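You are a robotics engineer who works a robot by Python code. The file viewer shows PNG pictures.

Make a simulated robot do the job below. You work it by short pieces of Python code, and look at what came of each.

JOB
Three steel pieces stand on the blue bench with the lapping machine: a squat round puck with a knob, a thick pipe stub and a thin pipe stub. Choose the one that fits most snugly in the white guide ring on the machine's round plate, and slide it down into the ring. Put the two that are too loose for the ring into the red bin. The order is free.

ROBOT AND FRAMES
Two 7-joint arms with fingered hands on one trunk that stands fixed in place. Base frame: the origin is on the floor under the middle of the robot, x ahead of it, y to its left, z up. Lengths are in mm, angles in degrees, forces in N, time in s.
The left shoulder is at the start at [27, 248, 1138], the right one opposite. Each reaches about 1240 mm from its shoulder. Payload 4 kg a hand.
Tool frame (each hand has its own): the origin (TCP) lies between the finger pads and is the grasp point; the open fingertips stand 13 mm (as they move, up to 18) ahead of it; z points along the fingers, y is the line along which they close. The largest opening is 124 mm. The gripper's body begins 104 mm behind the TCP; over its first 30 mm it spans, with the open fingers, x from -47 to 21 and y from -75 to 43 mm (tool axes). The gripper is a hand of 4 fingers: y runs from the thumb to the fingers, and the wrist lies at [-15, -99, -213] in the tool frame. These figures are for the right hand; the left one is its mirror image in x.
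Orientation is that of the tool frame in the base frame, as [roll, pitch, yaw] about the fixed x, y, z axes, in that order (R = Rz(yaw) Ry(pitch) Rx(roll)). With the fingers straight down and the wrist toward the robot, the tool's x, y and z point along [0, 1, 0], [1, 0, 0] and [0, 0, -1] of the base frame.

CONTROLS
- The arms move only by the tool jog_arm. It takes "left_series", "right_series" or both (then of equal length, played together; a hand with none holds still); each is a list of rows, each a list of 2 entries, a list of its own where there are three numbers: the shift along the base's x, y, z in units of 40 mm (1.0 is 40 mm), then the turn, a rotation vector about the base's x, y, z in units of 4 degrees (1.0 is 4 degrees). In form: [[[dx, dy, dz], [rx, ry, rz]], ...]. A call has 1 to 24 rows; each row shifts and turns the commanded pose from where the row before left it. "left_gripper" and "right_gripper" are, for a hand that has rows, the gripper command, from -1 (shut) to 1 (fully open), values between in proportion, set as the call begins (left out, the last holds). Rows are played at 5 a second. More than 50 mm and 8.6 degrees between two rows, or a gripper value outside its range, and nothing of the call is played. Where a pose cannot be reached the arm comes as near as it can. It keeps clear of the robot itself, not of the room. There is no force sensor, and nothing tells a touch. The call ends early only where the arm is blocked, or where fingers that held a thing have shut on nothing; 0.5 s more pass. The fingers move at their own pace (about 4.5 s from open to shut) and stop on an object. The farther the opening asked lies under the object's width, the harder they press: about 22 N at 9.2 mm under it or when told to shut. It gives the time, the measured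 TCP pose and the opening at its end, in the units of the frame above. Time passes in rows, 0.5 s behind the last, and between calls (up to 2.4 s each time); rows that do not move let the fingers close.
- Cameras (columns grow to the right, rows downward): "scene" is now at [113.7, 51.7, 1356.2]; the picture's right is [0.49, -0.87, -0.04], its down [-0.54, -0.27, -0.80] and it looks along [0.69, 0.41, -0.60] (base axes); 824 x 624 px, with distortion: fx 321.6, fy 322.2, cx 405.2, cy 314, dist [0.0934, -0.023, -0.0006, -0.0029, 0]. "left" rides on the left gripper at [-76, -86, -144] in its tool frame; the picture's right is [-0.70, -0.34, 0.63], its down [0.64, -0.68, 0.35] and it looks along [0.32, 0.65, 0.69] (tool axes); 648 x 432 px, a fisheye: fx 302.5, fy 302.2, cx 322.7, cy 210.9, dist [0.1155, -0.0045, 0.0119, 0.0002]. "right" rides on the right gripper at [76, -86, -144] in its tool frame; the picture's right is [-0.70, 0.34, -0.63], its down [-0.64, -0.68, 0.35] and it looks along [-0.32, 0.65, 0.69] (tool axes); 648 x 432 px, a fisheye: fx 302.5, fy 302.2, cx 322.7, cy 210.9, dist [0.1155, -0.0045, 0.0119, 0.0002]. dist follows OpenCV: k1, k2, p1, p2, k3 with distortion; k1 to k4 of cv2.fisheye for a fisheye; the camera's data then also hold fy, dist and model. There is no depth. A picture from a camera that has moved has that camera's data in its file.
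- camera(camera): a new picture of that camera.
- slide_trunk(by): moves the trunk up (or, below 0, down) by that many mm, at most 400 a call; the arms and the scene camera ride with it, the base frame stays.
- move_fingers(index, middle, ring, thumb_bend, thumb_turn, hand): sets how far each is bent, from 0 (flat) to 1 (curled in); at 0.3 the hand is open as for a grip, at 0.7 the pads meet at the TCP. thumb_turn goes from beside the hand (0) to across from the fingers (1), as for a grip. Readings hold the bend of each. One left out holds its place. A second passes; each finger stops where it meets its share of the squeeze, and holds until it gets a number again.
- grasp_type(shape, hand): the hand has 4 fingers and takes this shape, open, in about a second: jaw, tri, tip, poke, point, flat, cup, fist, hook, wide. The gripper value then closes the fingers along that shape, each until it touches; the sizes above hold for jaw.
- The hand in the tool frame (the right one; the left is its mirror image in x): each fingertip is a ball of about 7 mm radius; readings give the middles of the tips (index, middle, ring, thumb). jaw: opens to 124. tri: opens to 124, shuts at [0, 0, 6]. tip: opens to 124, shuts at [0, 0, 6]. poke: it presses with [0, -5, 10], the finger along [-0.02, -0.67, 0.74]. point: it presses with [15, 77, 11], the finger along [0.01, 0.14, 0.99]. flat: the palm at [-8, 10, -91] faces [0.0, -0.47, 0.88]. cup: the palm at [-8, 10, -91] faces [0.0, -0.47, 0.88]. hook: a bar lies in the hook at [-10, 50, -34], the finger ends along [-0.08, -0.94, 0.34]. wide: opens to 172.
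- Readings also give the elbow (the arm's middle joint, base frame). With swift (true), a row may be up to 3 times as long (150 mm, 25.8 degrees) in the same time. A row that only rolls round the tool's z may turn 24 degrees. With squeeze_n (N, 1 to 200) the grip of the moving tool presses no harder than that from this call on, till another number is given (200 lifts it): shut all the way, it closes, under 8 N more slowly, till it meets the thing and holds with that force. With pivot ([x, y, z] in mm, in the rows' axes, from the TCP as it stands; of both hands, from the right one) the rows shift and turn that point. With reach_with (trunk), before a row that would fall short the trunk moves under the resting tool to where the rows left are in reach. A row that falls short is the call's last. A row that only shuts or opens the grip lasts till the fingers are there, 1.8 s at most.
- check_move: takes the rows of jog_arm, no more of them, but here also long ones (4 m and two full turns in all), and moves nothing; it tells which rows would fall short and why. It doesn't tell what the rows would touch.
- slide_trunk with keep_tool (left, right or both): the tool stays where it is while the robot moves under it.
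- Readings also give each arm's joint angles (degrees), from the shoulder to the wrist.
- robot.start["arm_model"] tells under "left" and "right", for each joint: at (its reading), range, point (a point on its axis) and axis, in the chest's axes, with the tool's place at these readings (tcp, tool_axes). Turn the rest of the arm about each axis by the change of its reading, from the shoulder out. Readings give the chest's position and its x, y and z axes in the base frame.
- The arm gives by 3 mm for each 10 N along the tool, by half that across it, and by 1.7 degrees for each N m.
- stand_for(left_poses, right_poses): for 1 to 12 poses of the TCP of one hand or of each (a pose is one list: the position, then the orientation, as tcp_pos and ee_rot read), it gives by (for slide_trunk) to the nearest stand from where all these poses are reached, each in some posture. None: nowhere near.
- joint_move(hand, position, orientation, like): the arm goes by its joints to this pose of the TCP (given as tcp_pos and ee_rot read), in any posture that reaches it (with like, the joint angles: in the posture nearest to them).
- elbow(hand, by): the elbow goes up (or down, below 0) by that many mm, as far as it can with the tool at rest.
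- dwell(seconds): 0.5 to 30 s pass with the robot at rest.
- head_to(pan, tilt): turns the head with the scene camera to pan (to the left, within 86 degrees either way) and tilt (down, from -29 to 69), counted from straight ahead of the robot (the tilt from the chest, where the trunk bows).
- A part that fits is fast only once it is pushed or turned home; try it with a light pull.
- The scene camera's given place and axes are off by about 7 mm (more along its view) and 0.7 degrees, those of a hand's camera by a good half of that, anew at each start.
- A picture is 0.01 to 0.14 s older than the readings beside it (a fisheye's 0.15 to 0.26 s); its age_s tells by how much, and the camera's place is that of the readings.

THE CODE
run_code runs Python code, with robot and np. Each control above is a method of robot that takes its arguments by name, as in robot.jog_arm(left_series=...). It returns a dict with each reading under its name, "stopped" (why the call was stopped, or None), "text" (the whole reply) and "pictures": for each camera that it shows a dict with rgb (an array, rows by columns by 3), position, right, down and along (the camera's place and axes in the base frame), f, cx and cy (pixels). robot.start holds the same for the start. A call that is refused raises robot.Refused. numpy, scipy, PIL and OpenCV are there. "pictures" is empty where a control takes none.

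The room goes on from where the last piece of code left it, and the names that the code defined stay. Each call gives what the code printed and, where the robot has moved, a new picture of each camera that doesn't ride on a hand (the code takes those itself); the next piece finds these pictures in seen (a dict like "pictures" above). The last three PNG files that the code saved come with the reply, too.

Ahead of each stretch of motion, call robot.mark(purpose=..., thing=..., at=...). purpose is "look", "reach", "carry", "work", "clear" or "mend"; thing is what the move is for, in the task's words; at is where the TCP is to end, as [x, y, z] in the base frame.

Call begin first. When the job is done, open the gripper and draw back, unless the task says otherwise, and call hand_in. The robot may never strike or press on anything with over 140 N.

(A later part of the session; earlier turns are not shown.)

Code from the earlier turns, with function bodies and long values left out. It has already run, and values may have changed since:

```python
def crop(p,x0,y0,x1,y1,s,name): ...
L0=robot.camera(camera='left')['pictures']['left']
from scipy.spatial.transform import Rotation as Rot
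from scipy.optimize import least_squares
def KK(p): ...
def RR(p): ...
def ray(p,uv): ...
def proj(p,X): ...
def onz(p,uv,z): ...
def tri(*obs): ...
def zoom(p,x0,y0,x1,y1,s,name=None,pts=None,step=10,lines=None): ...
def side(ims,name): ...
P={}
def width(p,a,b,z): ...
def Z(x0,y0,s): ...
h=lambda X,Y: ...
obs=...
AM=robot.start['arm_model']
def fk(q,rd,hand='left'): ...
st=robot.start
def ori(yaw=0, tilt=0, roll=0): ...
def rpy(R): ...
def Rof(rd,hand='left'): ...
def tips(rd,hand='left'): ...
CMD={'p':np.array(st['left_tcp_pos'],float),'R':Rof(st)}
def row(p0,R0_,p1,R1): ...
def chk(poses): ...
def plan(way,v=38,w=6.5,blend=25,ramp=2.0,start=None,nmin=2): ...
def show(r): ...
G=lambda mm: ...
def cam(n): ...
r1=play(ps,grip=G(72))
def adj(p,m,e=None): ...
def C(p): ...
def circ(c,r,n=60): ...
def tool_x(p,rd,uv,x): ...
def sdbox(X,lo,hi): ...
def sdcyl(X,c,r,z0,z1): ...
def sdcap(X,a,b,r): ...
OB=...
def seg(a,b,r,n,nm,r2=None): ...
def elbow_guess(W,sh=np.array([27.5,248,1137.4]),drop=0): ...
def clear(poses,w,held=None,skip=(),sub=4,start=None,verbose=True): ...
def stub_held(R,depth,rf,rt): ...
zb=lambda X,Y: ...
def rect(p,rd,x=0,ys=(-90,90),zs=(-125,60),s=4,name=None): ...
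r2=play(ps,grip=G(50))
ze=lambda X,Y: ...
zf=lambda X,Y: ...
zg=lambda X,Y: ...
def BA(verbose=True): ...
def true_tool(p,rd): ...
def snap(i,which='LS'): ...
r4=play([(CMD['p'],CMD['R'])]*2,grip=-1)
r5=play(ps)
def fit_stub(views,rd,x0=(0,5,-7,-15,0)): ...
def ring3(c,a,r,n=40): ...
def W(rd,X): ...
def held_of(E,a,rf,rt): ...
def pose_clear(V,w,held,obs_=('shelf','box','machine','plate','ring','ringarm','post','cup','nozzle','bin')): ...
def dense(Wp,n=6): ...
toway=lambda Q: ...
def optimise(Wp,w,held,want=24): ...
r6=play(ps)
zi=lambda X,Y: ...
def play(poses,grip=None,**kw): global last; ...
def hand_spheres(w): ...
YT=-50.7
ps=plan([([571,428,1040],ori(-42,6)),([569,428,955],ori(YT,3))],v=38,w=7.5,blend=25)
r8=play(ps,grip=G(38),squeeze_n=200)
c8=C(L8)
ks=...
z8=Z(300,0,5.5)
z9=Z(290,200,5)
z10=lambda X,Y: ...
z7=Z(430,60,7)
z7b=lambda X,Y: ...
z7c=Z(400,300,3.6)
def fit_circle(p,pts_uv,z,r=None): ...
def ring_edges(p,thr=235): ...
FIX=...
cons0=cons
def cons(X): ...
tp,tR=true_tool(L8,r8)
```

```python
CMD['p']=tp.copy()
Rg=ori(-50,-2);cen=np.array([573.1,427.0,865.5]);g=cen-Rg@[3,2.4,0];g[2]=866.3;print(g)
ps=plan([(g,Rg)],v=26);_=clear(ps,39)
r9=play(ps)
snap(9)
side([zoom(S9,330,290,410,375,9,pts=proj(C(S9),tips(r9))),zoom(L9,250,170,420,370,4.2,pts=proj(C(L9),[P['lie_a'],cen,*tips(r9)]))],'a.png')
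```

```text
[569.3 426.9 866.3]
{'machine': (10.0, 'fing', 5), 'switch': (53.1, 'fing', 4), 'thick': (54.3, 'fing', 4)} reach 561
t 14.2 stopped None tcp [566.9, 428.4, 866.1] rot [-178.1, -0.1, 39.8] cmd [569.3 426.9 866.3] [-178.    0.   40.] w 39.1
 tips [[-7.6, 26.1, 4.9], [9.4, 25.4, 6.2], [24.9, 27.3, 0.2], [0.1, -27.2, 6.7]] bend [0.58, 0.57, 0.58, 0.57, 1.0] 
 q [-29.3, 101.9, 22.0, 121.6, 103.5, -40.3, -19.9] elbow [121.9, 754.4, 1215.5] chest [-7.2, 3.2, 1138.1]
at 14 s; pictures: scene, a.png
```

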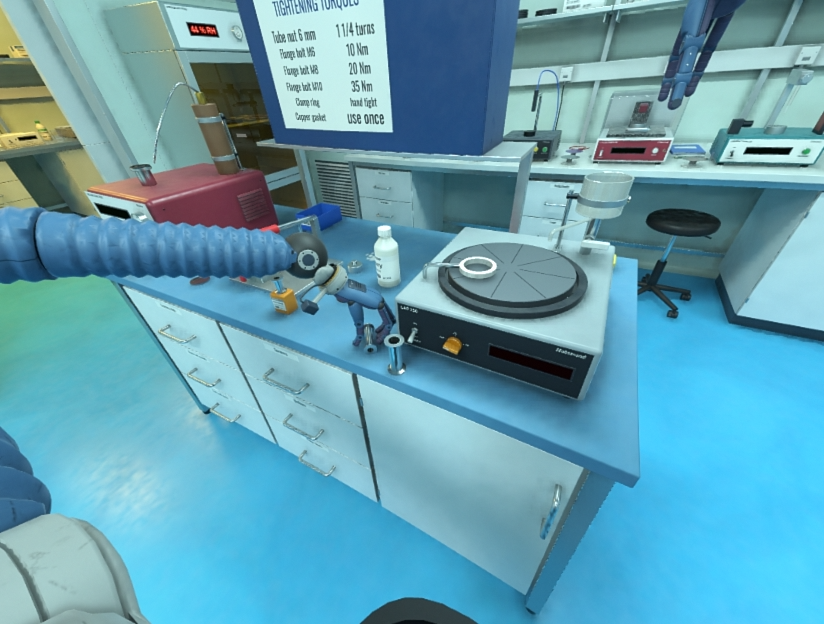

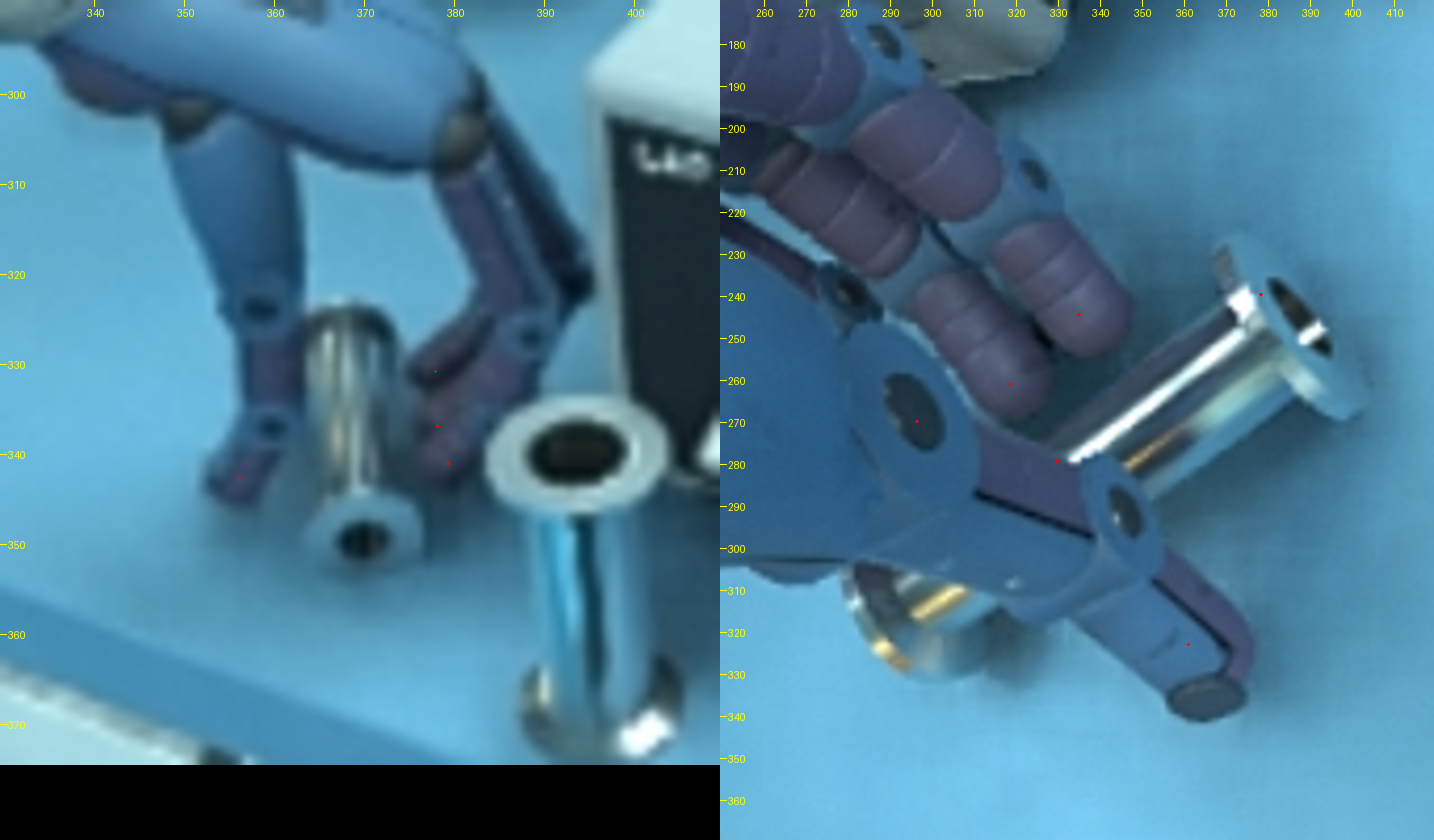

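```python
r10=play([(CMD['p'],CMD['R'])]*3,grip=-1)
snap(10)
side([zoom(S10,330,290,410,375,9,pts=proj(C(S10),tips(r10))),zoom(L10,250,170,420,370,4.2,pts=proj(C(L10),tips(r10)))],'a.png')
```

```text
t 15.8 stopped None tcp [566.2, 429.3, 867.7] rot [-178.1, -0.2, 39.8] cmd [569.3 426.9 866.3] [-178.    0.   40.] w 26.0
 tips [[-8.4, 18.2, 4.7], [8.8, 18.6, 4.9], [25.7, 17.0, 0.7], [0.7, -22.4, 6.9]] bend [0.63, 0.63, 0.64, 0.6, 1.0] 
 q [-29.3, 101.9, 22.0, 121.5, 103.4, -40.4, -19.9] elbow [123.3, 753.9, 1219.6] chest [-7.5, 3.3, 1138.2]
at 16 s; pictures: scene, a.png
```

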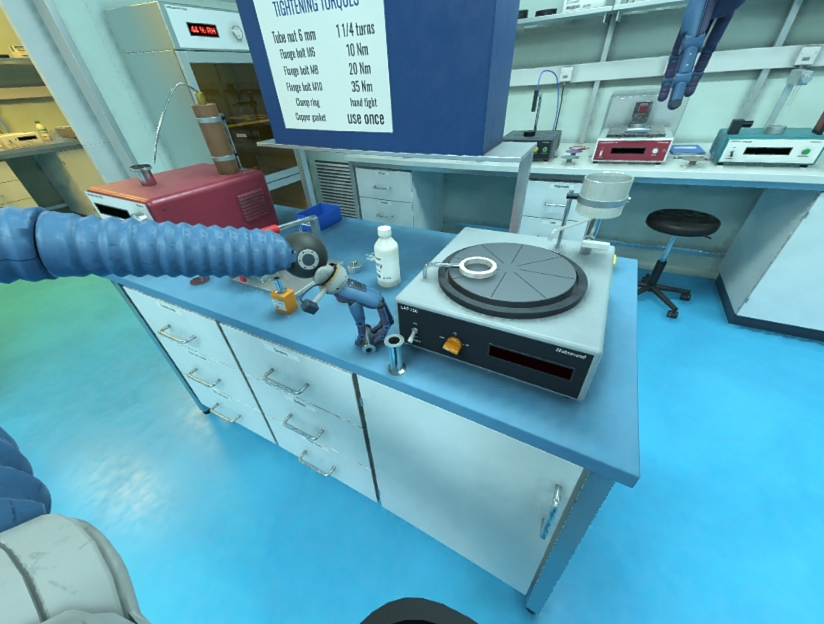

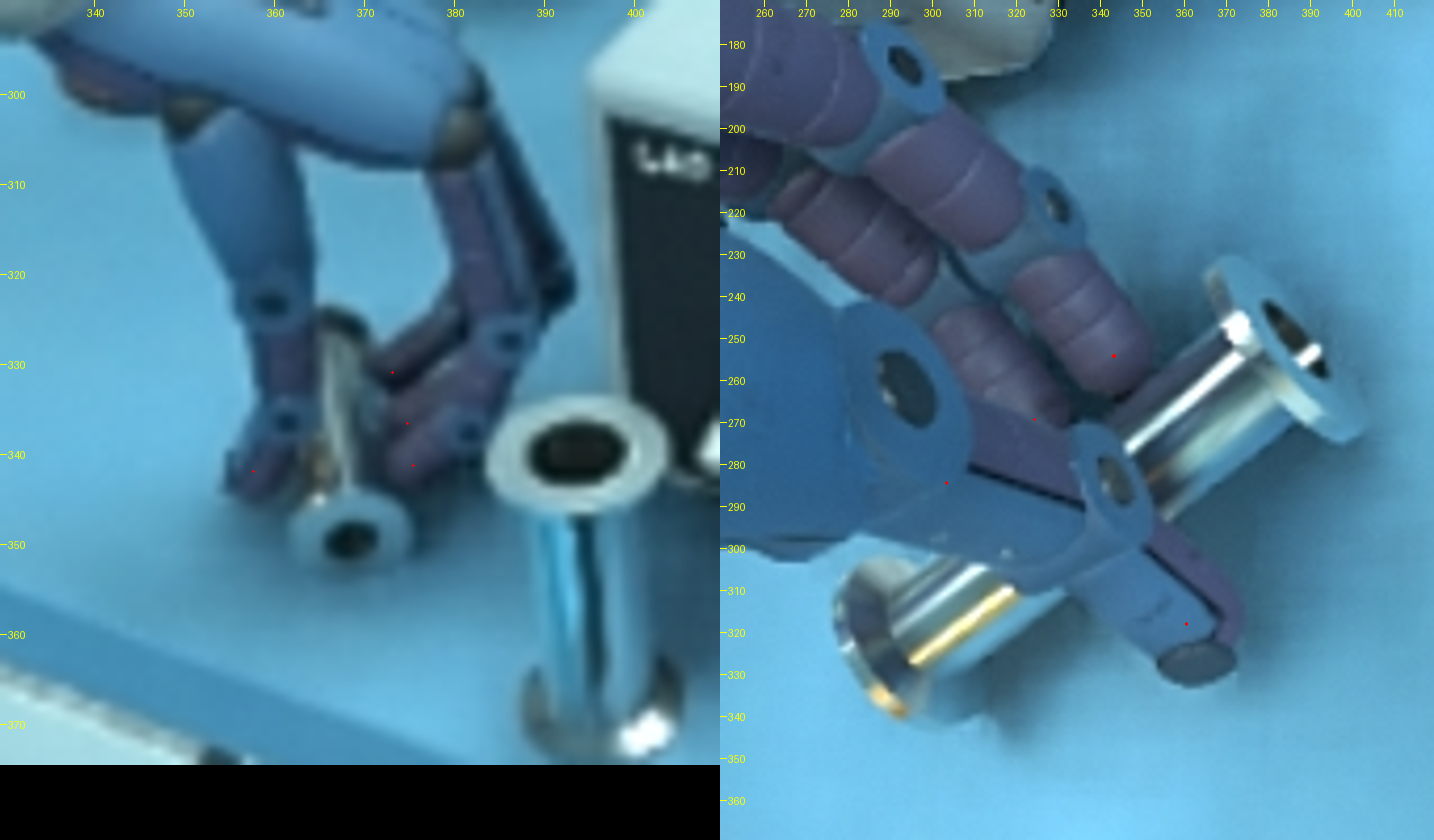

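```python
robot.mark(purpose='carry',thing='thin pipe stub',at=[1075,215,885])
ps=plan([(CMD['p']+[-1,2,30],CMD['R'])],v=7)
r11=play(ps)
snap(11)
side([zoom(L10,250,170,420,370,4.2),zoom(L11,250,170,420,370,4.2,pts=proj(C(L11),tips(r11)))],'a.png')
side([zoom(S10,330,290,410,375,9),zoom(S11,330,280,410,365,9,pts=proj(C(S11),tips(r11)))],'b.png')
```

```text
t 17.6 stopped None tcp [567.2, 430.6, 896.8] rot [-178.2, -0.1, 39.8] cmd [568.3 428.9 896.3] [-178.    0.   40.] w 25.5
 tips [[-8.4, 18.2, 4.7], [9.3, 19.3, 4.9], [25.7, 17.0, 0.7], [0.7, -22.4, 6.9]] bend [0.63, 0.62, 0.64, 0.6, 1.0] 
 q [-26.2, 101.0, 22.7, 121.7, 104.8, -43.9, -19.7] elbow [113.3, 756.4, 1215.1] chest [-7.3, 3.3, 1138.1]
at 18 s; pictures: scene, a.png, b.png
```

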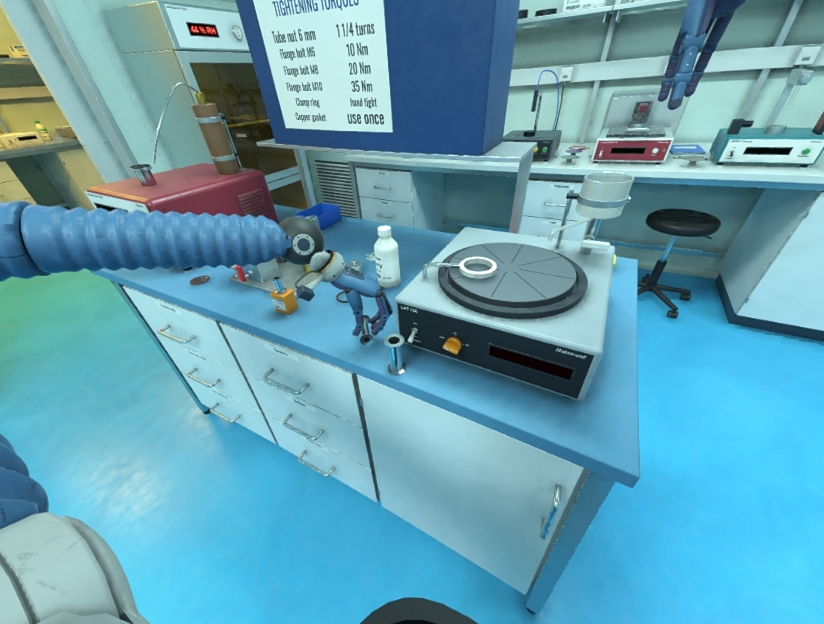

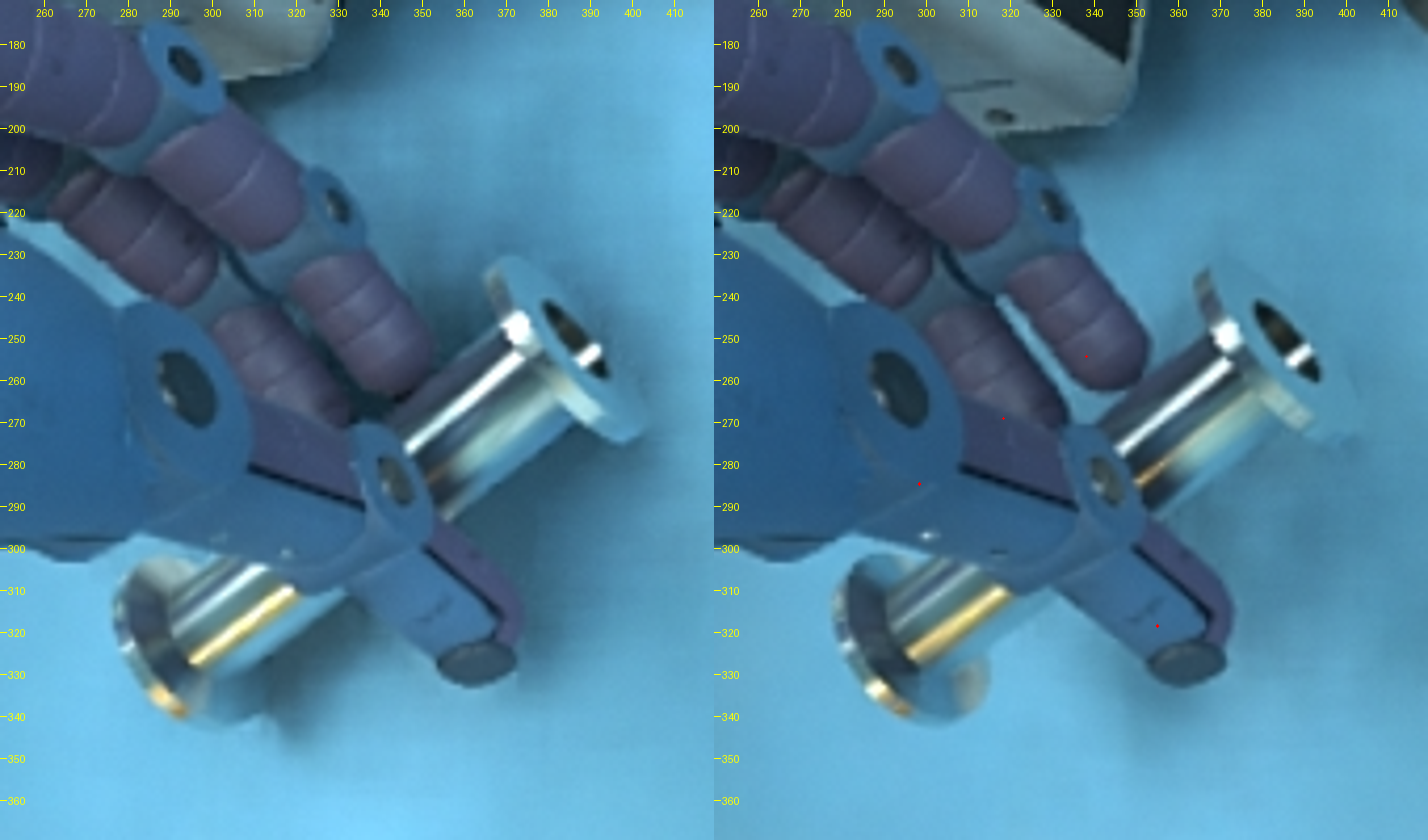

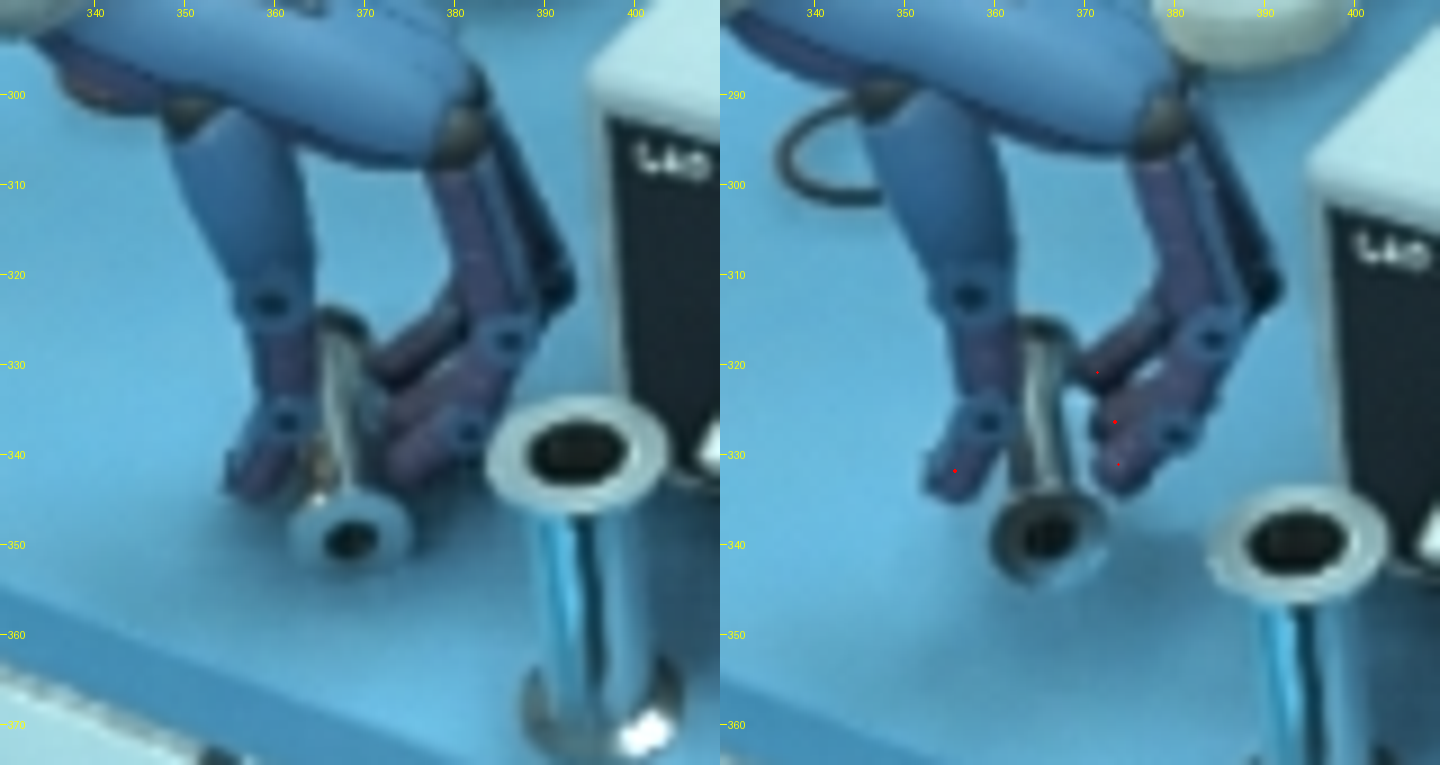

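```python
Hl=held_of(np.array([[-36,-1,2.],[44,-3,2]]),np.array([.9997,-.025,0.001]),15,13)
c0=CMD['p']
Q=optimise([[860,335,1065,-18,18,0],[985,280,1042,-10,24,0],[1040,266,1018,-8,24,0],[1064,263,985,-8,16,0],[1072,263,945,-8,7,0]],26,Hl,want=25)
way=[(c0+[-2,4,70],ori(-49,-1)),([590,428,1050],ori(-40,6)),([700,392,1075],ori(-30,12))]+toway(Q)
ps=plan(way,v=38,blend=22);print(len(ps));_=clear(ps,26,Hl)
for z in (890,880): _=clear([([1072,263,z],ori(-8,0))],26,Hl,start=ps[-1])
print(chk(ps)['text'])
print(chk(way+[([1072,263,885],ori(-8,0))])['text'])
```

```text
[[ 860.   335.  1065.   -18.    18.     0. ]
 [ 988.4  275.2 1055.5   -7.4   28.5   -0.4]
 [1047.5  268.2 1027.    -4.6   32.9   -1.9]
 [1068.5  264.5  987.    -7.    18.4   -0.2]
 [1072.   263.   945.    -8.     7.     0. ]]
[23.9 49.7 23.3 39.6 96.8 68.3 70.2 91.4 91.9 30.1]
23
{'machine': (15.9, 'fing', 0), 'bin': (18.1, 'held', 22), 'shelf': (24.0, 'palm', 17), 'plate': (39.0, 'held', 12), 'ringarm': (48.4, 'held', 7), 'box': (49.9, 'palm', 17), 'thick': (50.5, 'held', 0)} reach 925
{'bin': (5.5, 'held', 0), 'machine': (24.3, 'flange', 0), 'shelf': (29.1, 'wrist', 0), 'ringarm': (48.6, 'forearm', 0), 'plate': (51.3, 'forearm', 0), 'box': (52.9, 'wrist', 0)} reach 950
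{'bin': (2.2, 'fing', 0), 'machine': (14.6, 'flange', 0), 'shelf': (32.6, 'wrist', 0), 'ringarm': (42.7, 'forearm', 0), 'plate': (43.4, 'forearm', 0), 'box': (54.7, 'wrist', 0)} reach 951
left hand would fall short: row 20, 21, 22, 23 (row 20: joint 1, 2 at its end (1 is at the shoulder); short by 15.0 mm and 4.0 degrees; another posture of the arm reaches the last pose; with reach_with the robot looks for a place from which the rows are in reach)
left fingertips at the last pose, as now bent (base frame): [[1086.0, 253.0, 942.0], [1090.0, 270.0, 943.0], [1090.0, 287.0, 947.0], [1049.0, 267.0, 935.0]]
left hand would fall short: row 7, 8, 9 (row 7: joint 1, 2 at its end (1 is at the shoulder); short by 17.0 mm and 5.0 degrees; another posture of the arm reaches the last pose; with reach_with the robot looks for a place from which the rows are in reach)
left fingertips at the last pose, as now bent (base frame): [[1086.0, 253.0, 880.0], [1090.0, 270.0, 880.0], [1090.0, 288.0, 885.0], [1048.0, 267.0, 878.0]]
at 18 s; pictures: scene
```

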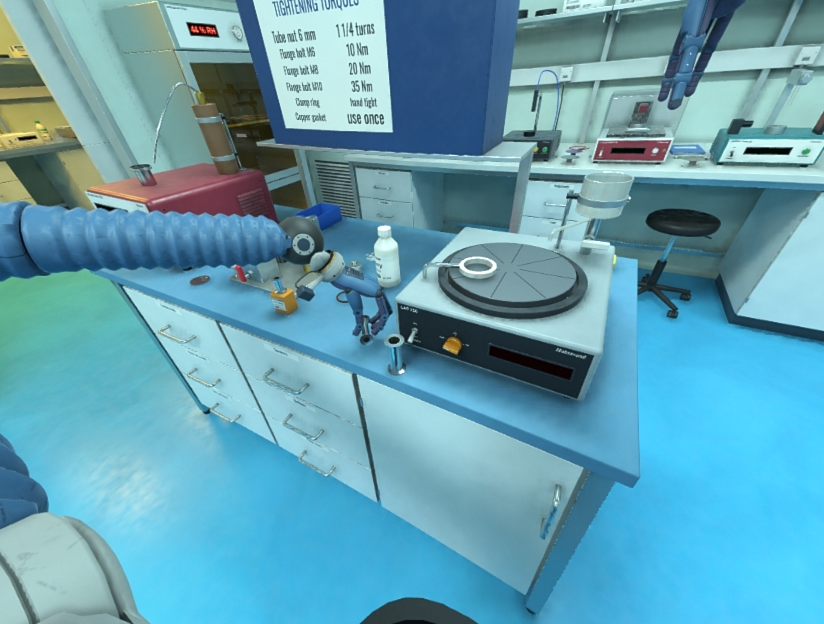

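```python
tail=toway(Q)
def t1(way,v=45):
    ps=plan(way,v=v,blend=22)
    if len(ps)>24: ps=plan(way,v=v*len(ps)/22,w=6.5*len(ps)/22,blend=22)
    return len(ps),chk(ps)['text'].split('\n')[0][:130]
V={'a':[(c0+[-10,8,70],ori(-45,0)),([545,428,1040],ori(-5,10)),([700,392,1075],ori(-10,14))],
'b':[(c0+[-10,8,70],ori(-45,0)),([560,440,1040],ori(-25,10)),([700,400,1075],ori(-15,18))],
'c':[(c0+[-10,15,50],ori(-45,0)),([550,460,1000],ori(-15,15)),([620,440,1050],ori(-10,20)),([720,400,1070],ori(-10,22))],
'd':[(c0+[-10,15,50],ori(-45,0)),([540,450,1000],ori(0,20)),([620,440,1050],ori(0,25)),([720,400,1070],ori(-5,25))],
'e':[(c0+[-5,10,60],ori(-45,4)),([580,440,1030],ori(-25,20)),([720,400,1070],ori(-15,25))],
}
for k,w_ in V.items(): print(k,t1(w_+tail))
```

```text
a (22, 'left hand would fall short: row 19, 20, 21, 22 (row 19: joint 1, 2 at its end (1 is at the shoulder); short by 9.0 mm and 2.0 degr')
b (23, 'left hand would fall short: row 20, 21, 22, 23 (row 20: joint 1, 2 at its end (1 is at the shoulder); short by 16.0 mm and 5.0 deg')
c (22, 'left hand would fall short: row 19, 20, 21, 22 (row 19: joint 1, 2 at its end (1 is at the shoulder); short by 11.0 mm and 3.0 deg')
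d (23, 'every row is in reach')
e (23, 'left hand would fall short: row 20, 21, 22, 23 (row 20: joint 1, 2 at its end (1 is at the shoulder); short by 16.0 mm and 5.0 deg')
at 18 s; pictures: scene
```

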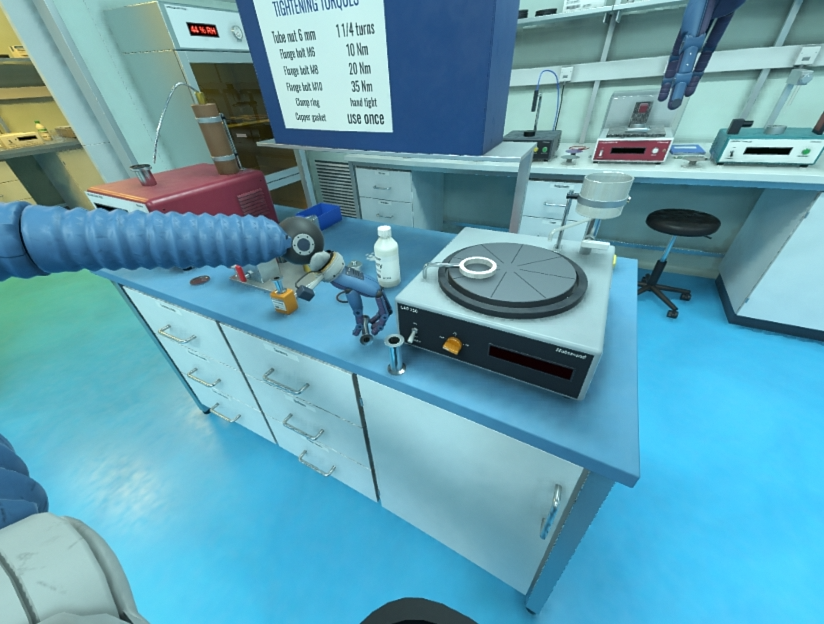

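```python
LIM=np.array(AM['left']['range'])
def jac(q,rd):
    pts,ax,t,T=fk(q,rd);return np.r_[np.cross(ax,t-pts).T/1000,ax.T],t,T,pts
def follow(q,rd,poses,start,wts=None,sub=3):
    q=np.array(q,float);_,t0,T0,_=jac(q,rd);off=t0-start[0];out=[];Wi=np.diag(wts if wts is not None else np.ones(7));p0,R0_=start
    for p1,R1 in poses:
        rv=Rot.from_matrix(R1@R0_.T).as_rotvec()
        for s in np.arange(1,sub+1)/sub:
            p=np.array(p0)+(np.array(p1)-p0)*s+off;R=Rot.from_rotvec(rv*s).as_matrix()@R0_
            for it in range(2):
                J,t,T,pts=jac(q,rd);e=np.r_[(p-t)/1000,Rot.from_matrix(R@T.T).as_rotvec()]
                q=np.clip(q+np.degrees(Wi@J.T@np.linalg.solve(J@Wi@J.T+1e-6*np.eye(6),e)),LIM[:,0],LIM[:,1])
        out.append((q.copy(),pts[3].copy()));p0,R0_=p1,R1
    return out
PO=lambda r:(np.array(r['left_tcp_pos']),Rof(r))
for a,b,mid in [(st,r1,[([535,435,1060],ori(0,8))]),(r1,r2,[]),(r4,r5,[]),(r5,r6,[([535,428,1037],ori(0,10))]),(r6,r8,[([571,428,1040],ori(-42,6))]),(r8,r9,[]),(r10,r11,[])]:
    o=follow(a['left_joint angles'],a,plan(mid+[PO(b)],start=PO(a)),PO(a));print(o[-1][0],b['left_joint angles'],o[-1][1],b['left_elbow'])
for k in 'ad':
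    o=follow(r11['left_joint angles'],r11,plan(V[k]+tail,v=45),PO(r11))
    print(k);[print(q,e) for q,e in o[::3]+o[-1:]]
```

```text
[-14.8  88.6  25.8 138.4  59.  -66.2  54.1] [-11.0, 88.4, 22.2, 138.2, 58.7, -66.3, 53.8] [  60.   768.  1129.9] [61.5, 766.3, 1131.2]
[-14.1  85.7  18.5 139.   49.6 -62.8  56. ] [-18.1, 86.3, 22.3, 139.1, 49.3, -62.3, 56.6] [  51.6  766.8 1100.3] [51.1, 768.3, 1106.3]
[-15.4  86.   26.4 139.4  55.8 -66.3  53.7] [-14.8, 86.1, 25.7, 139.5, 55.4, -66.2, 53.9] [  49.9  767.1 1106.8] [50.4, 765.3, 1111.4]
[-10.3 102.3  33.9 132.8  71.5 -60.9  55. ] [-10.2, 102.0, 33.9, 133.3, 71.0, -61.2, 55.0] [  89.   750.9 1255.6] [88.0, 750.8, 1255.9]
[-22.3  97.   27.  122.  108.7 -48.2 -21.2] [-22.2, 97.2, 26.8, 122.0, 108.4, -48.0, -21.2] [  91.5  761.6 1193.8] [91.7, 763.0, 1193.1]
[-30.2 101.9  22.7 121.6 103.4 -40.3 -19.7] [-29.3, 101.9, 22.0, 121.6, 103.5, -40.3, -19.9] [ 123.1  753.4 1217.1] [121.9, 754.4, 1215.5]
[-26.5 101.1  23.  121.4 105.4 -43.9 -20.1] [-26.2, 101.0, 22.7, 121.7, 104.8, -43.9, -19.7] [ 115.7  754.8 1217.8] [113.3, 756.4, 1215.1]
a
[-25.  100.6  22.9 121.9 104.8 -44.9 -18.2] [ 111.6  755.8 1216. ]
[-13.6  91.9  25.  126.6  93.4 -55.    2.3] [  69.6  766.6 1157.5]
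[-10.5  88.1  27.9 132.6  76.9 -61.4  28.6] [  59.   767.6 1128.3]
[-13.6 100.6  27.9 130.5  69.2 -54.2  49.2] [  94.2  755.1 1234.4]
[-27.  117.8  33.3 116.4  72.3 -36.7  50.7] [ 191.1  697.6 1343. ]
[-39.6 130.2  38.1 101.   79.  -23.5  44.3] [ 295.1  629.7 1369.7]
[-54.5 138.1  50.5  89.3  50.2 -27.   73.6] [ 388.4  573.5 1325.3]
[-62.1 147.   49.6  72.5  56.4 -22.8  72.3] [ 451.7  507.2 1294.2]
[-66.  147.   56.9  58.7  94.9 -33.8  29.5] [ 461.8  504.7 1268.6]
[-66.  147.   57.   57.5  97.2 -35.   27.3] [ 461.8  504.8 1268.5]
d
[-24.7 100.1  22.7 121.9 104.4 -45.2 -18.1] [ 109.   756.7 1212.6]
[-14.6  86.   25.6 127.8  87.3 -55.4   3. ] [  52.3  767.2 1106.7]
[-14.   77.6  30.2 135.   67.3 -60.8  25.9] [  28.   759.2 1038.4]
[-10.6  79.   27.4 139.1  49.8 -64.3  49.3] [  37.3  760.9 1047.9]
[-18.1 108.2  24.6 127.1  45.7 -42.2  71.8] [ 127.6  736.3 1287.8]
[-30.4 128.3  28.1 109.6  59.  -23.1  67.3] [ 247.3  644.8 1393.3]
[-43.8 139.3  36.5  93.9  58.8 -19.1  70.8] [ 352.7  571.1 1385. ]
[-61.8 144.6  52.3  78.8  37.  -26.1  88.5] [ 440.6  525.2 1293. ]
[-65.8 147.   50.8  62.5  91.  -27.5  37.8] [ 460.6  507.  1268.1]
[-66.  147.   56.5  57.5  97.6 -34.7  27.3] [ 461.8  504.9 1268.2]
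at 18 s; pictures: none, as the robot has not moved
```

```python
rd=r11
OFF=fk(rd['left_joint angles'],rd)[2]-np.array(rd['left_tcp_pos']);print(OFF)
def ik(p,R,q0,ez=None):
    def f(q):
        pts,ax,t,T=fk(q,rd);r=np.r_[t-OFF-p,np.degrees(Rot.from_matrix(R@T.T).as_rotvec())*5,(q-q0)*.002]
        return np.r_[r,(pts[3][2]-ez)*.1] if ez else r
    s=least_squares(f,np.clip(q0,LIM[:,0]+1,LIM[:,1]-1),bounds=LIM.T);return s.x,np.abs(s.fun[:6]).max()
def jpath(qa,qb,n=12):
    o=[]
    for s in np.linspace(0,1,n+1):
        pts,ax,t,T=fk(qa+(qb-qa)*s,rd);o.append((t-OFF,T,pts[3]))
    return o
for lift in [[(c0+[-5,8,70],ori(-46,0)),([560,435,1075],ori(-20,10))],[(c0+[-5,8,70],ori(-46,0)),([550,435,1075],ori(-5,14))]]:
    pl=plan(lift);qa=follow(rd['left_joint angles'],rd,pl,PO(rd))[-1][0];print('qa',qa)
    for tgt in [([720,390,1100],ori(-14,18)),([860,335,1085],ori(-12,22))]:
        for ez in (1180,1260):
            qb,err=ik(np.array(tgt[0],float),tgt[1],np.array([100,50,-90,105,70,-35,50.]),ez)
            J=jpath(qa,qb,6);print(tgt[0],ez,'qb',qb,round(err,2));print('   ',[np.round(j[0]).astype(int).tolist() for j in J],[int(j[2][2]) for j in J])
            o=follow(qb,rd,plan(tail[1:]+[([1072,263,885],ori(-8,0))],start=tgt),(np.array(tgt[0],float),tgt[1]));print('    bin',o[-1])
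```

```text
[-3.8 -3.7  4.5]
qa [ -7.4  89.5  30.7 129.6  84.3 -60.6  23.3]
[720, 390, 1100] 1180 qb [108.5  74.2 -89.2 116.9  69.8 -53.7  37. ] 0.0
    [[560, 435, 1075], [581, 447, 1068], [606, 444, 1062], [636, 429, 1061], [666, 409, 1067], [695, 392, 1080], [720, 390, 1100]] [1144, 1121, 1102, 1096, 1107, 1135, 1179]
    bin (array([ 93.7,  25.1, -92.9,  47.2,  80.8, -51.3,  18.2]), array([ 514.4,  434.6, 1127. ]))
[720, 390, 1100] 1260 qb [ 139.6   71.3 -125.6  116.9   72.4  -44.    41.4] 0.0
    [[560, 435, 1075], [584, 437, 1062], [614, 417, 1053], [647, 384, 1052], [677, 356, 1059], [702, 353, 1074], [720, 390, 1100]] [1144, 1116, 1099, 1104, 1137, 1192, 1259]
    bin (array([ 102.8,   22.8, -117.4,   47.2,  101.4,  -42. ,   17.9]), array([ 517.3,  419.1, 1189.9]))
[860, 335, 1085] 1180 qb [102.8  59.7 -88.  102.1  60.3 -48.9  42.4] 0.0
    [[560, 435, 1075], [599, 465, 1058], [647, 464, 1038], [702, 437, 1027], [760, 393, 1029], [813, 353, 1048], [860, 335, 1085]] [1144, 1098, 1061, 1045, 1059, 1105, 1180]
    bin (array([ 92.8,  25.1, -90.8,  47.2,  79.1, -52.1,  18. ]), array([ 514.2,  434.8, 1121.4]))
[860, 335, 1085] 1260 qb [ 121.    58.  -112.2  102.1   62.8  -39.8   49.4] 0.0
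    [[560, 435, 1075], [601, 454, 1051], [654, 437, 1028], [712, 391, 1017], [767, 339, 1021], [817, 311, 1041], [860, 335, 1085]] [1144, 1096, 1061, 1055, 1089, 1161, 1259]
    bin (array([  99.9,   24. , -109.4,   47.2,   94.2,  -45.1,   18.5]), array([ 516.2,  427. , 1169.8]))
qa [ -7.4  87.3  31.8 135.7  68.7 -66.9  43.8]
[720, 390, 1100] 1180 qb [108.5  74.2 -89.2 116.9  69.8 -53.7  37. ] 0.0
    [[550, 435, 1075], [574, 440, 1069], [602, 433, 1064], [633, 417, 1064], [665, 399, 1070], [694, 387, 1081], [720, 390, 1100]] [1125, 1105, 1091, 1090, 1104, 1135, 1179]
    bin (array([ 93.7,  25.1, -92.9,  47.2,  80.8, -51.3,  18.2]), array([ 514.4,  434.6, 1127. ]))
[720, 390, 1100] 1260 qb [ 139.6   71.3 -125.6  116.9   72.4  -44.    41.4] 0.0
    [[550, 435, 1075], [577, 427, 1063], [609, 402, 1055], [643, 369, 1055], [673, 344, 1061], [700, 346, 1075], [720, 390, 1100]] [1125, 1100, 1089, 1100, 1136, 1193, 1259]
    bin (array([ 102.8,   22.8, -117.4,   47.2,  101.4,  -42. ,   17.9]), array([ 517.3,  419.1, 1189.9]))
[860, 335, 1085] 1180 qb [102.8  59.7 -88.  102.1  60.3 -48.9  42.4] 0.0
    [[550, 435, 1075], [592, 457, 1059], [643, 452, 1042], [700, 423, 1032], [758, 382, 1035], [811, 346, 1051], [860, 335, 1085]] [1125, 1082, 1050, 1039, 1056, 1105, 1180]
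    bin (array([ 92.8,  25.1, -90.8,  47.2,  79.1, -52.1,  18. ]), array([ 514.2,  434.8, 1121.4]))
[860, 335, 1085] 1260 qb [ 121.    58.  -112.2  102.1   62.8  -39.8   49.4] 0.0
    [[550, 435, 1075], [595, 445, 1053], [650, 422, 1032], [708, 375, 1023], [764, 325, 1026], [814, 303, 1043], [860, 335, 1085]] [1125, 1080, 1050, 1050, 1088, 1161, 1259]
    bin (array([  99.9,   24. , -109.4,   47.2,   94.2,  -45.1,   18.5]), array([ 516.2,  427. , 1169.8]))
at 18 s; pictures: none, as the robot has not moved
```

```python
lift=[(c0+[-5,8,70],ori(-46,0)),([560,440,1065],ori(-20,10))]
pl=plan(lift,v=34);_=clear(pl,26,Hl)
r12=play(pl)
snap(12)
side([zoom(L11,250,170,420,370,4.2),zoom(L12,250,170,420,370,4.2)],'a.png')
rd=r12;qa=np.array(rd['left_joint angles'])
tgt=(np.array([725,415,1090.]),ori(-14,18))
qb,err=ik(*tgt,np.array([130,72,-115,117,72,-47,40.]),1245);print(qb,err)
J=jpath(qa,qb,12);_=clear([(j[0],j[1]) for j in J],26,Hl);print([np.round(j[0]).astype(int).tolist() for j in J]);print([np.round(rpy(j[1])).tolist() for j in J])
```

```text
{'machine': (16.0, 'fing', 0), 'thick': (50.6, 'held', 0)} reach 558
t 19.8 stopped None tcp [558.3, 442.2, 1065.3] rot [170.0, -0.2, 69.9] cmd [ 560.  440. 1065.] [170.   0.  70.] w 25.5
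 tips [[-8.4, 18.2, 4.7], [9.3, 19.3, 4.9], [25.0, 16.9, -0.4], [0.7, -22.4, 6.9]] bend [0.63, 0.62, 0.64, 0.6, 1.0] 
 q [-6.3, 87.7, 29.4, 129.8, 83.0, -61.6, 22.3] elbow [56.9, 769.0, 1127.3] chest [-9.5, 3.7, 1138.8]
[ 137.2   73.  -124.2  115.1   73.5  -43.2   37.5] 1.422013343699291e-05
{'ringarm': (20.2, 'held', 8), 'machine': (46.4, 'thumb', 7), 'plate': (50.1, 'held', 9)} reach 602
[[556, 442, 1067], [569, 443, 1061], [583, 439, 1055], [599, 431, 1051], [616, 420, 1047], [632, 407, 1046], [649, 393, 1047], [665, 381, 1049], [680, 373, 1053], [694, 371, 1059], [706, 376, 1067], [717, 390, 1077], [725, 415, 1090]]
[[170.0, -1.0, 70.0], [169.0, 2.0, 71.0], [167.0, 4.0, 72.0], [166.0, 6.0, 72.0], [165.0, 8.0, 72.0], [164.0, 9.0, 72.0], [164.0, 9.0, 71.0], [163.0, 9.0, 71.0], [163.0, 8.0, 71.0], [163.0, 7.0, 71.0], [163.0, 5.0, 72.0], [163.0, 2.0, 74.0], [162.0, -0.0, 76.0]]
at 20 s; pictures: scene, a.png
```

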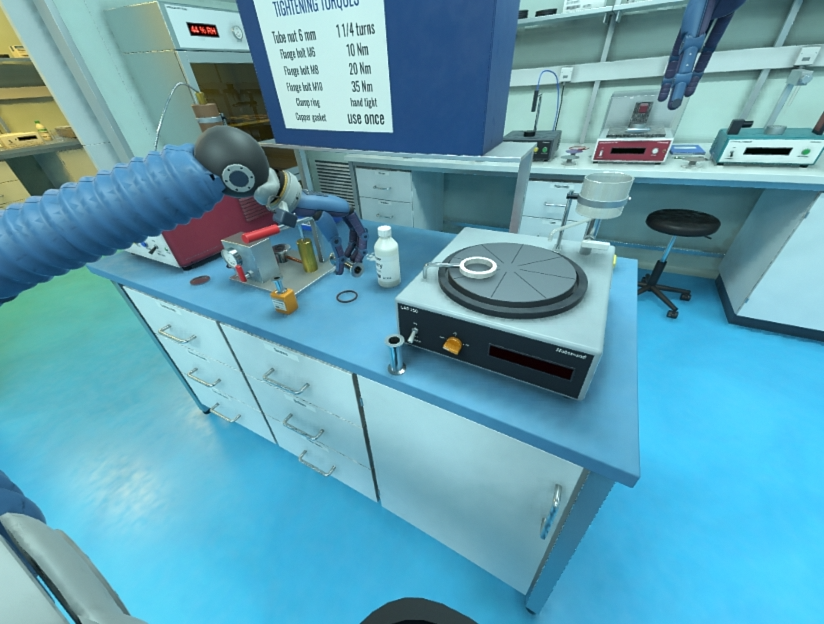

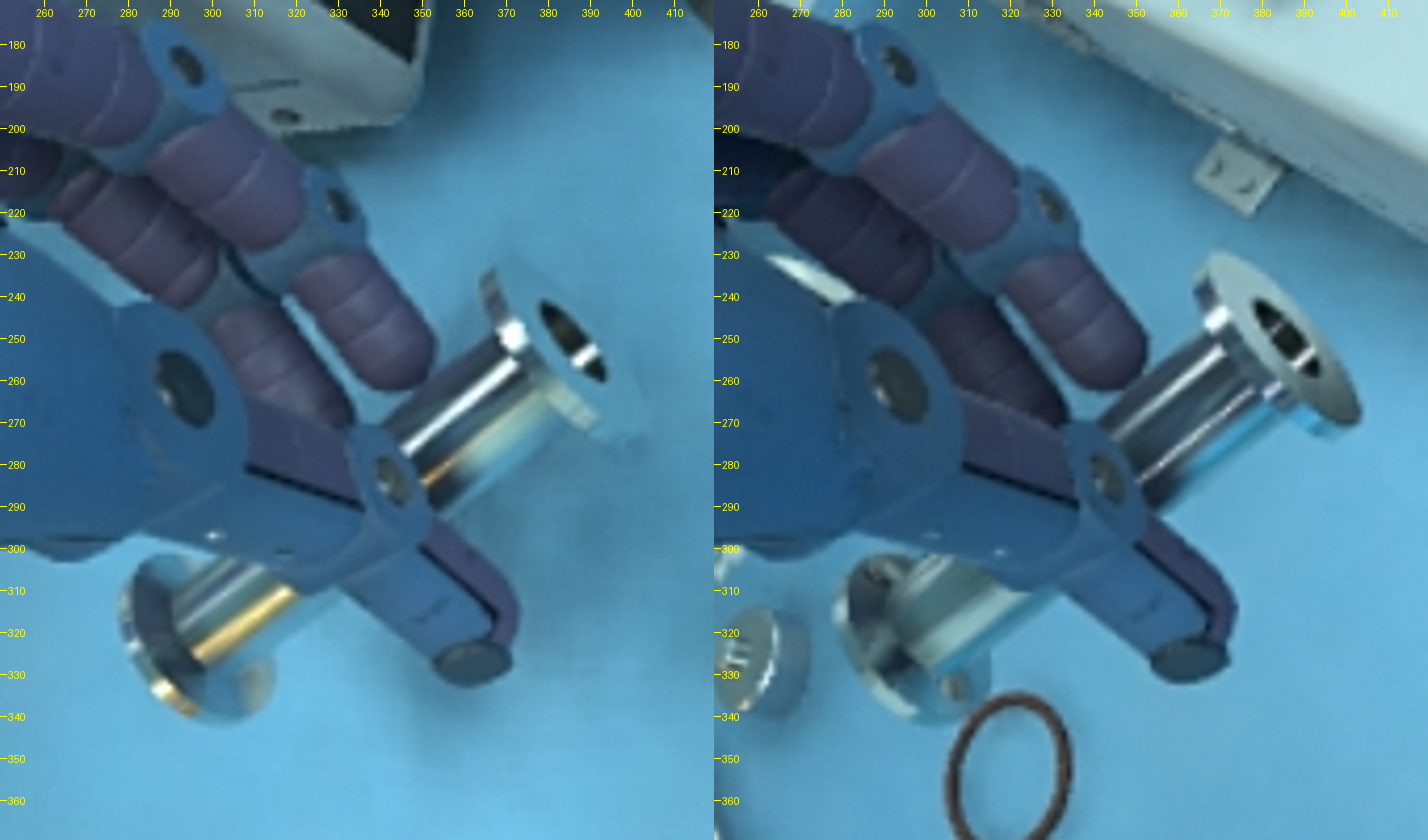

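```python
tgt=(np.array([725,420,1102.]),ori(-14,18))
qb,err=ik(*tgt,np.array([130,72,-115,117,72,-47,40.]),1245);print(qb,err)
J=jpath(qa,qb,12);_=clear([(j[0],j[1]) for j in J],26,Hl)
r13=robot.joint_move(hand='left',position=list(map(float,tgt[0])),orientation=list(map(float,rpy(tgt[1]))),like=list(map(float,qb)))
CMD['p'],CMD['R']=tgt[0].copy(),tgt[1];show(r13);last=r13
snap(13)
side([zoom(L12,250,170,420,370,4.2),zoom(L13,250,170,420,370,4.2)],'a.png')
zoom(L13,0,0,648,432,2,'b.png',step=50)
rd=r13
Q[0]=[860,345,1078,-12,23,0]
ps=plan(toway(Q),v=34,blend=18);print(len(ps));_=clear(ps,26,Hl)
o=follow(rd['left_joint angles'],rd,ps,PO(rd));[print(q,e) for q,e in o[::4]+o[-1:]]
print(chk(ps)['text']);print(chk(toway(Q)+[([1072,263,880],ori(-8,0))])['text'])
```

```text
[ 137.5   73.3 -123.1  114.4   75.2  -44.2   35.7] 1.54370557652328e-05
{'ringarm': (28.0, 'held', 8), 'machine': (53.4, 'held', 6), 'plate': (59.5, 'held', 9)} reach 606
Traceback (most recent call last):
  File "code38", line 5, in <module>
    r13=robot.joint_move(hand='left',position=list(map(float,tgt[0])),orientation=list(map(float,rpy(tgt[1]))),like=list(map(float,qb)))
Refused: it found no way there; nothing moved
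at 20 s; pictures: scene
```

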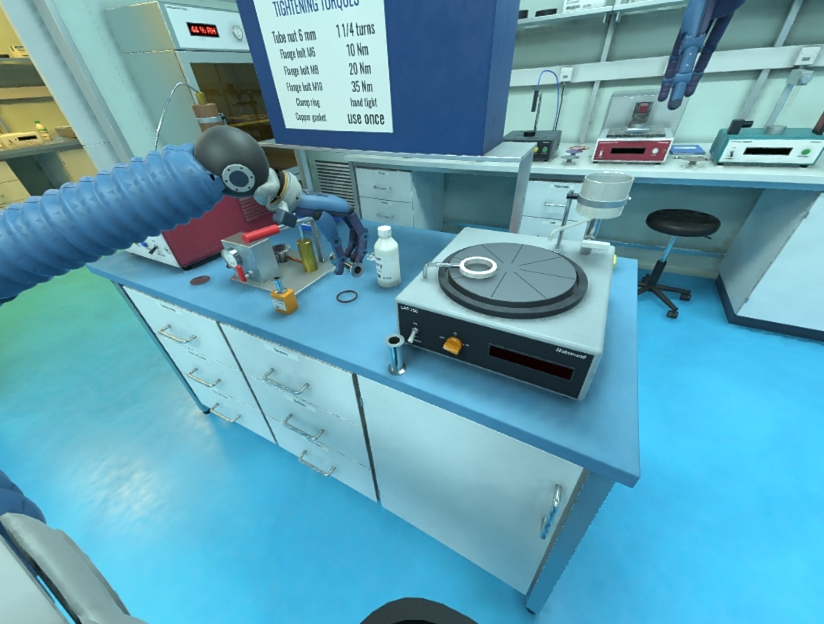

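```python
r13=None
for tp_,R_,ez in [([725,420,1102],ori(-14,18),1215),([725,420,1102],ori(-14,18),1185),([740,420,1130],ori(-14,18),1230),([740,420,1130],ori(-14,18),1190),([725,420,1102],ori(-20,10),1200),([725,420,1102],ori(-14,18),1150),([725,420,1102],ori(-20,10),1150)]:
    tgt=(np.array(tp_,float),R_)
    qb,err=ik(*tgt,np.array([110,72,-95,117,72,-47,40.]),ez);J=jpath(qa,qb,12);b=clear([(j[0],j[1]) for j in J],26,Hl,verbose=False);m=min(v[0] for v in b.values())
    print(tp_,ez,qb,m)
    if m<20 or err>.1: continue
    try:
        r13=robot.joint_move(hand='left',position=list(map(float,tgt[0])),orientation=list(map(float,rpy(tgt[1]))),like=list(map(float,qb)));break
    except robot.Refused as e: print('  refused',e)
if r13:
    CMD['p'],CMD['R']=tgt[0].copy(),tgt[1];show(r13);last=r13
    snap(13)
    side([zoom(L12,250,170,420,370,4.2),zoom(L13,250,170,420,370,4.2)],'a.png')
    zoom(L13,0,0,648,432,2,'b.png',step=50)
```

```text
[725, 420, 1102] 1215 [ 125.8   74.9 -109.2  114.4   74.   -47.9   34.3] 45.6
t 28.5 stopped None tcp [724.4, 418.8, 1102.0] rot [162.1, -0.2, 75.7] cmd [ 725.  420. 1102.] [162.   0.  76.] w 26.6
 tips [[-8.4, 18.2, 4.7], [9.3, 19.3, 4.9], [25.0, 16.9, -0.4], [-0.4, -22.5, 7.0]] bend [0.63, 0.62, 0.64, 0.6, 1.0] 
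 q [120.9, 75.4, -103.1, 114.7, 73.5, -49.7, 33.5] elbow [180.6, 740.8, 1205.5] chest [-7.5, 3.1, 1138.6]
at 29 s; pictures: scene, a.png, b.png
```

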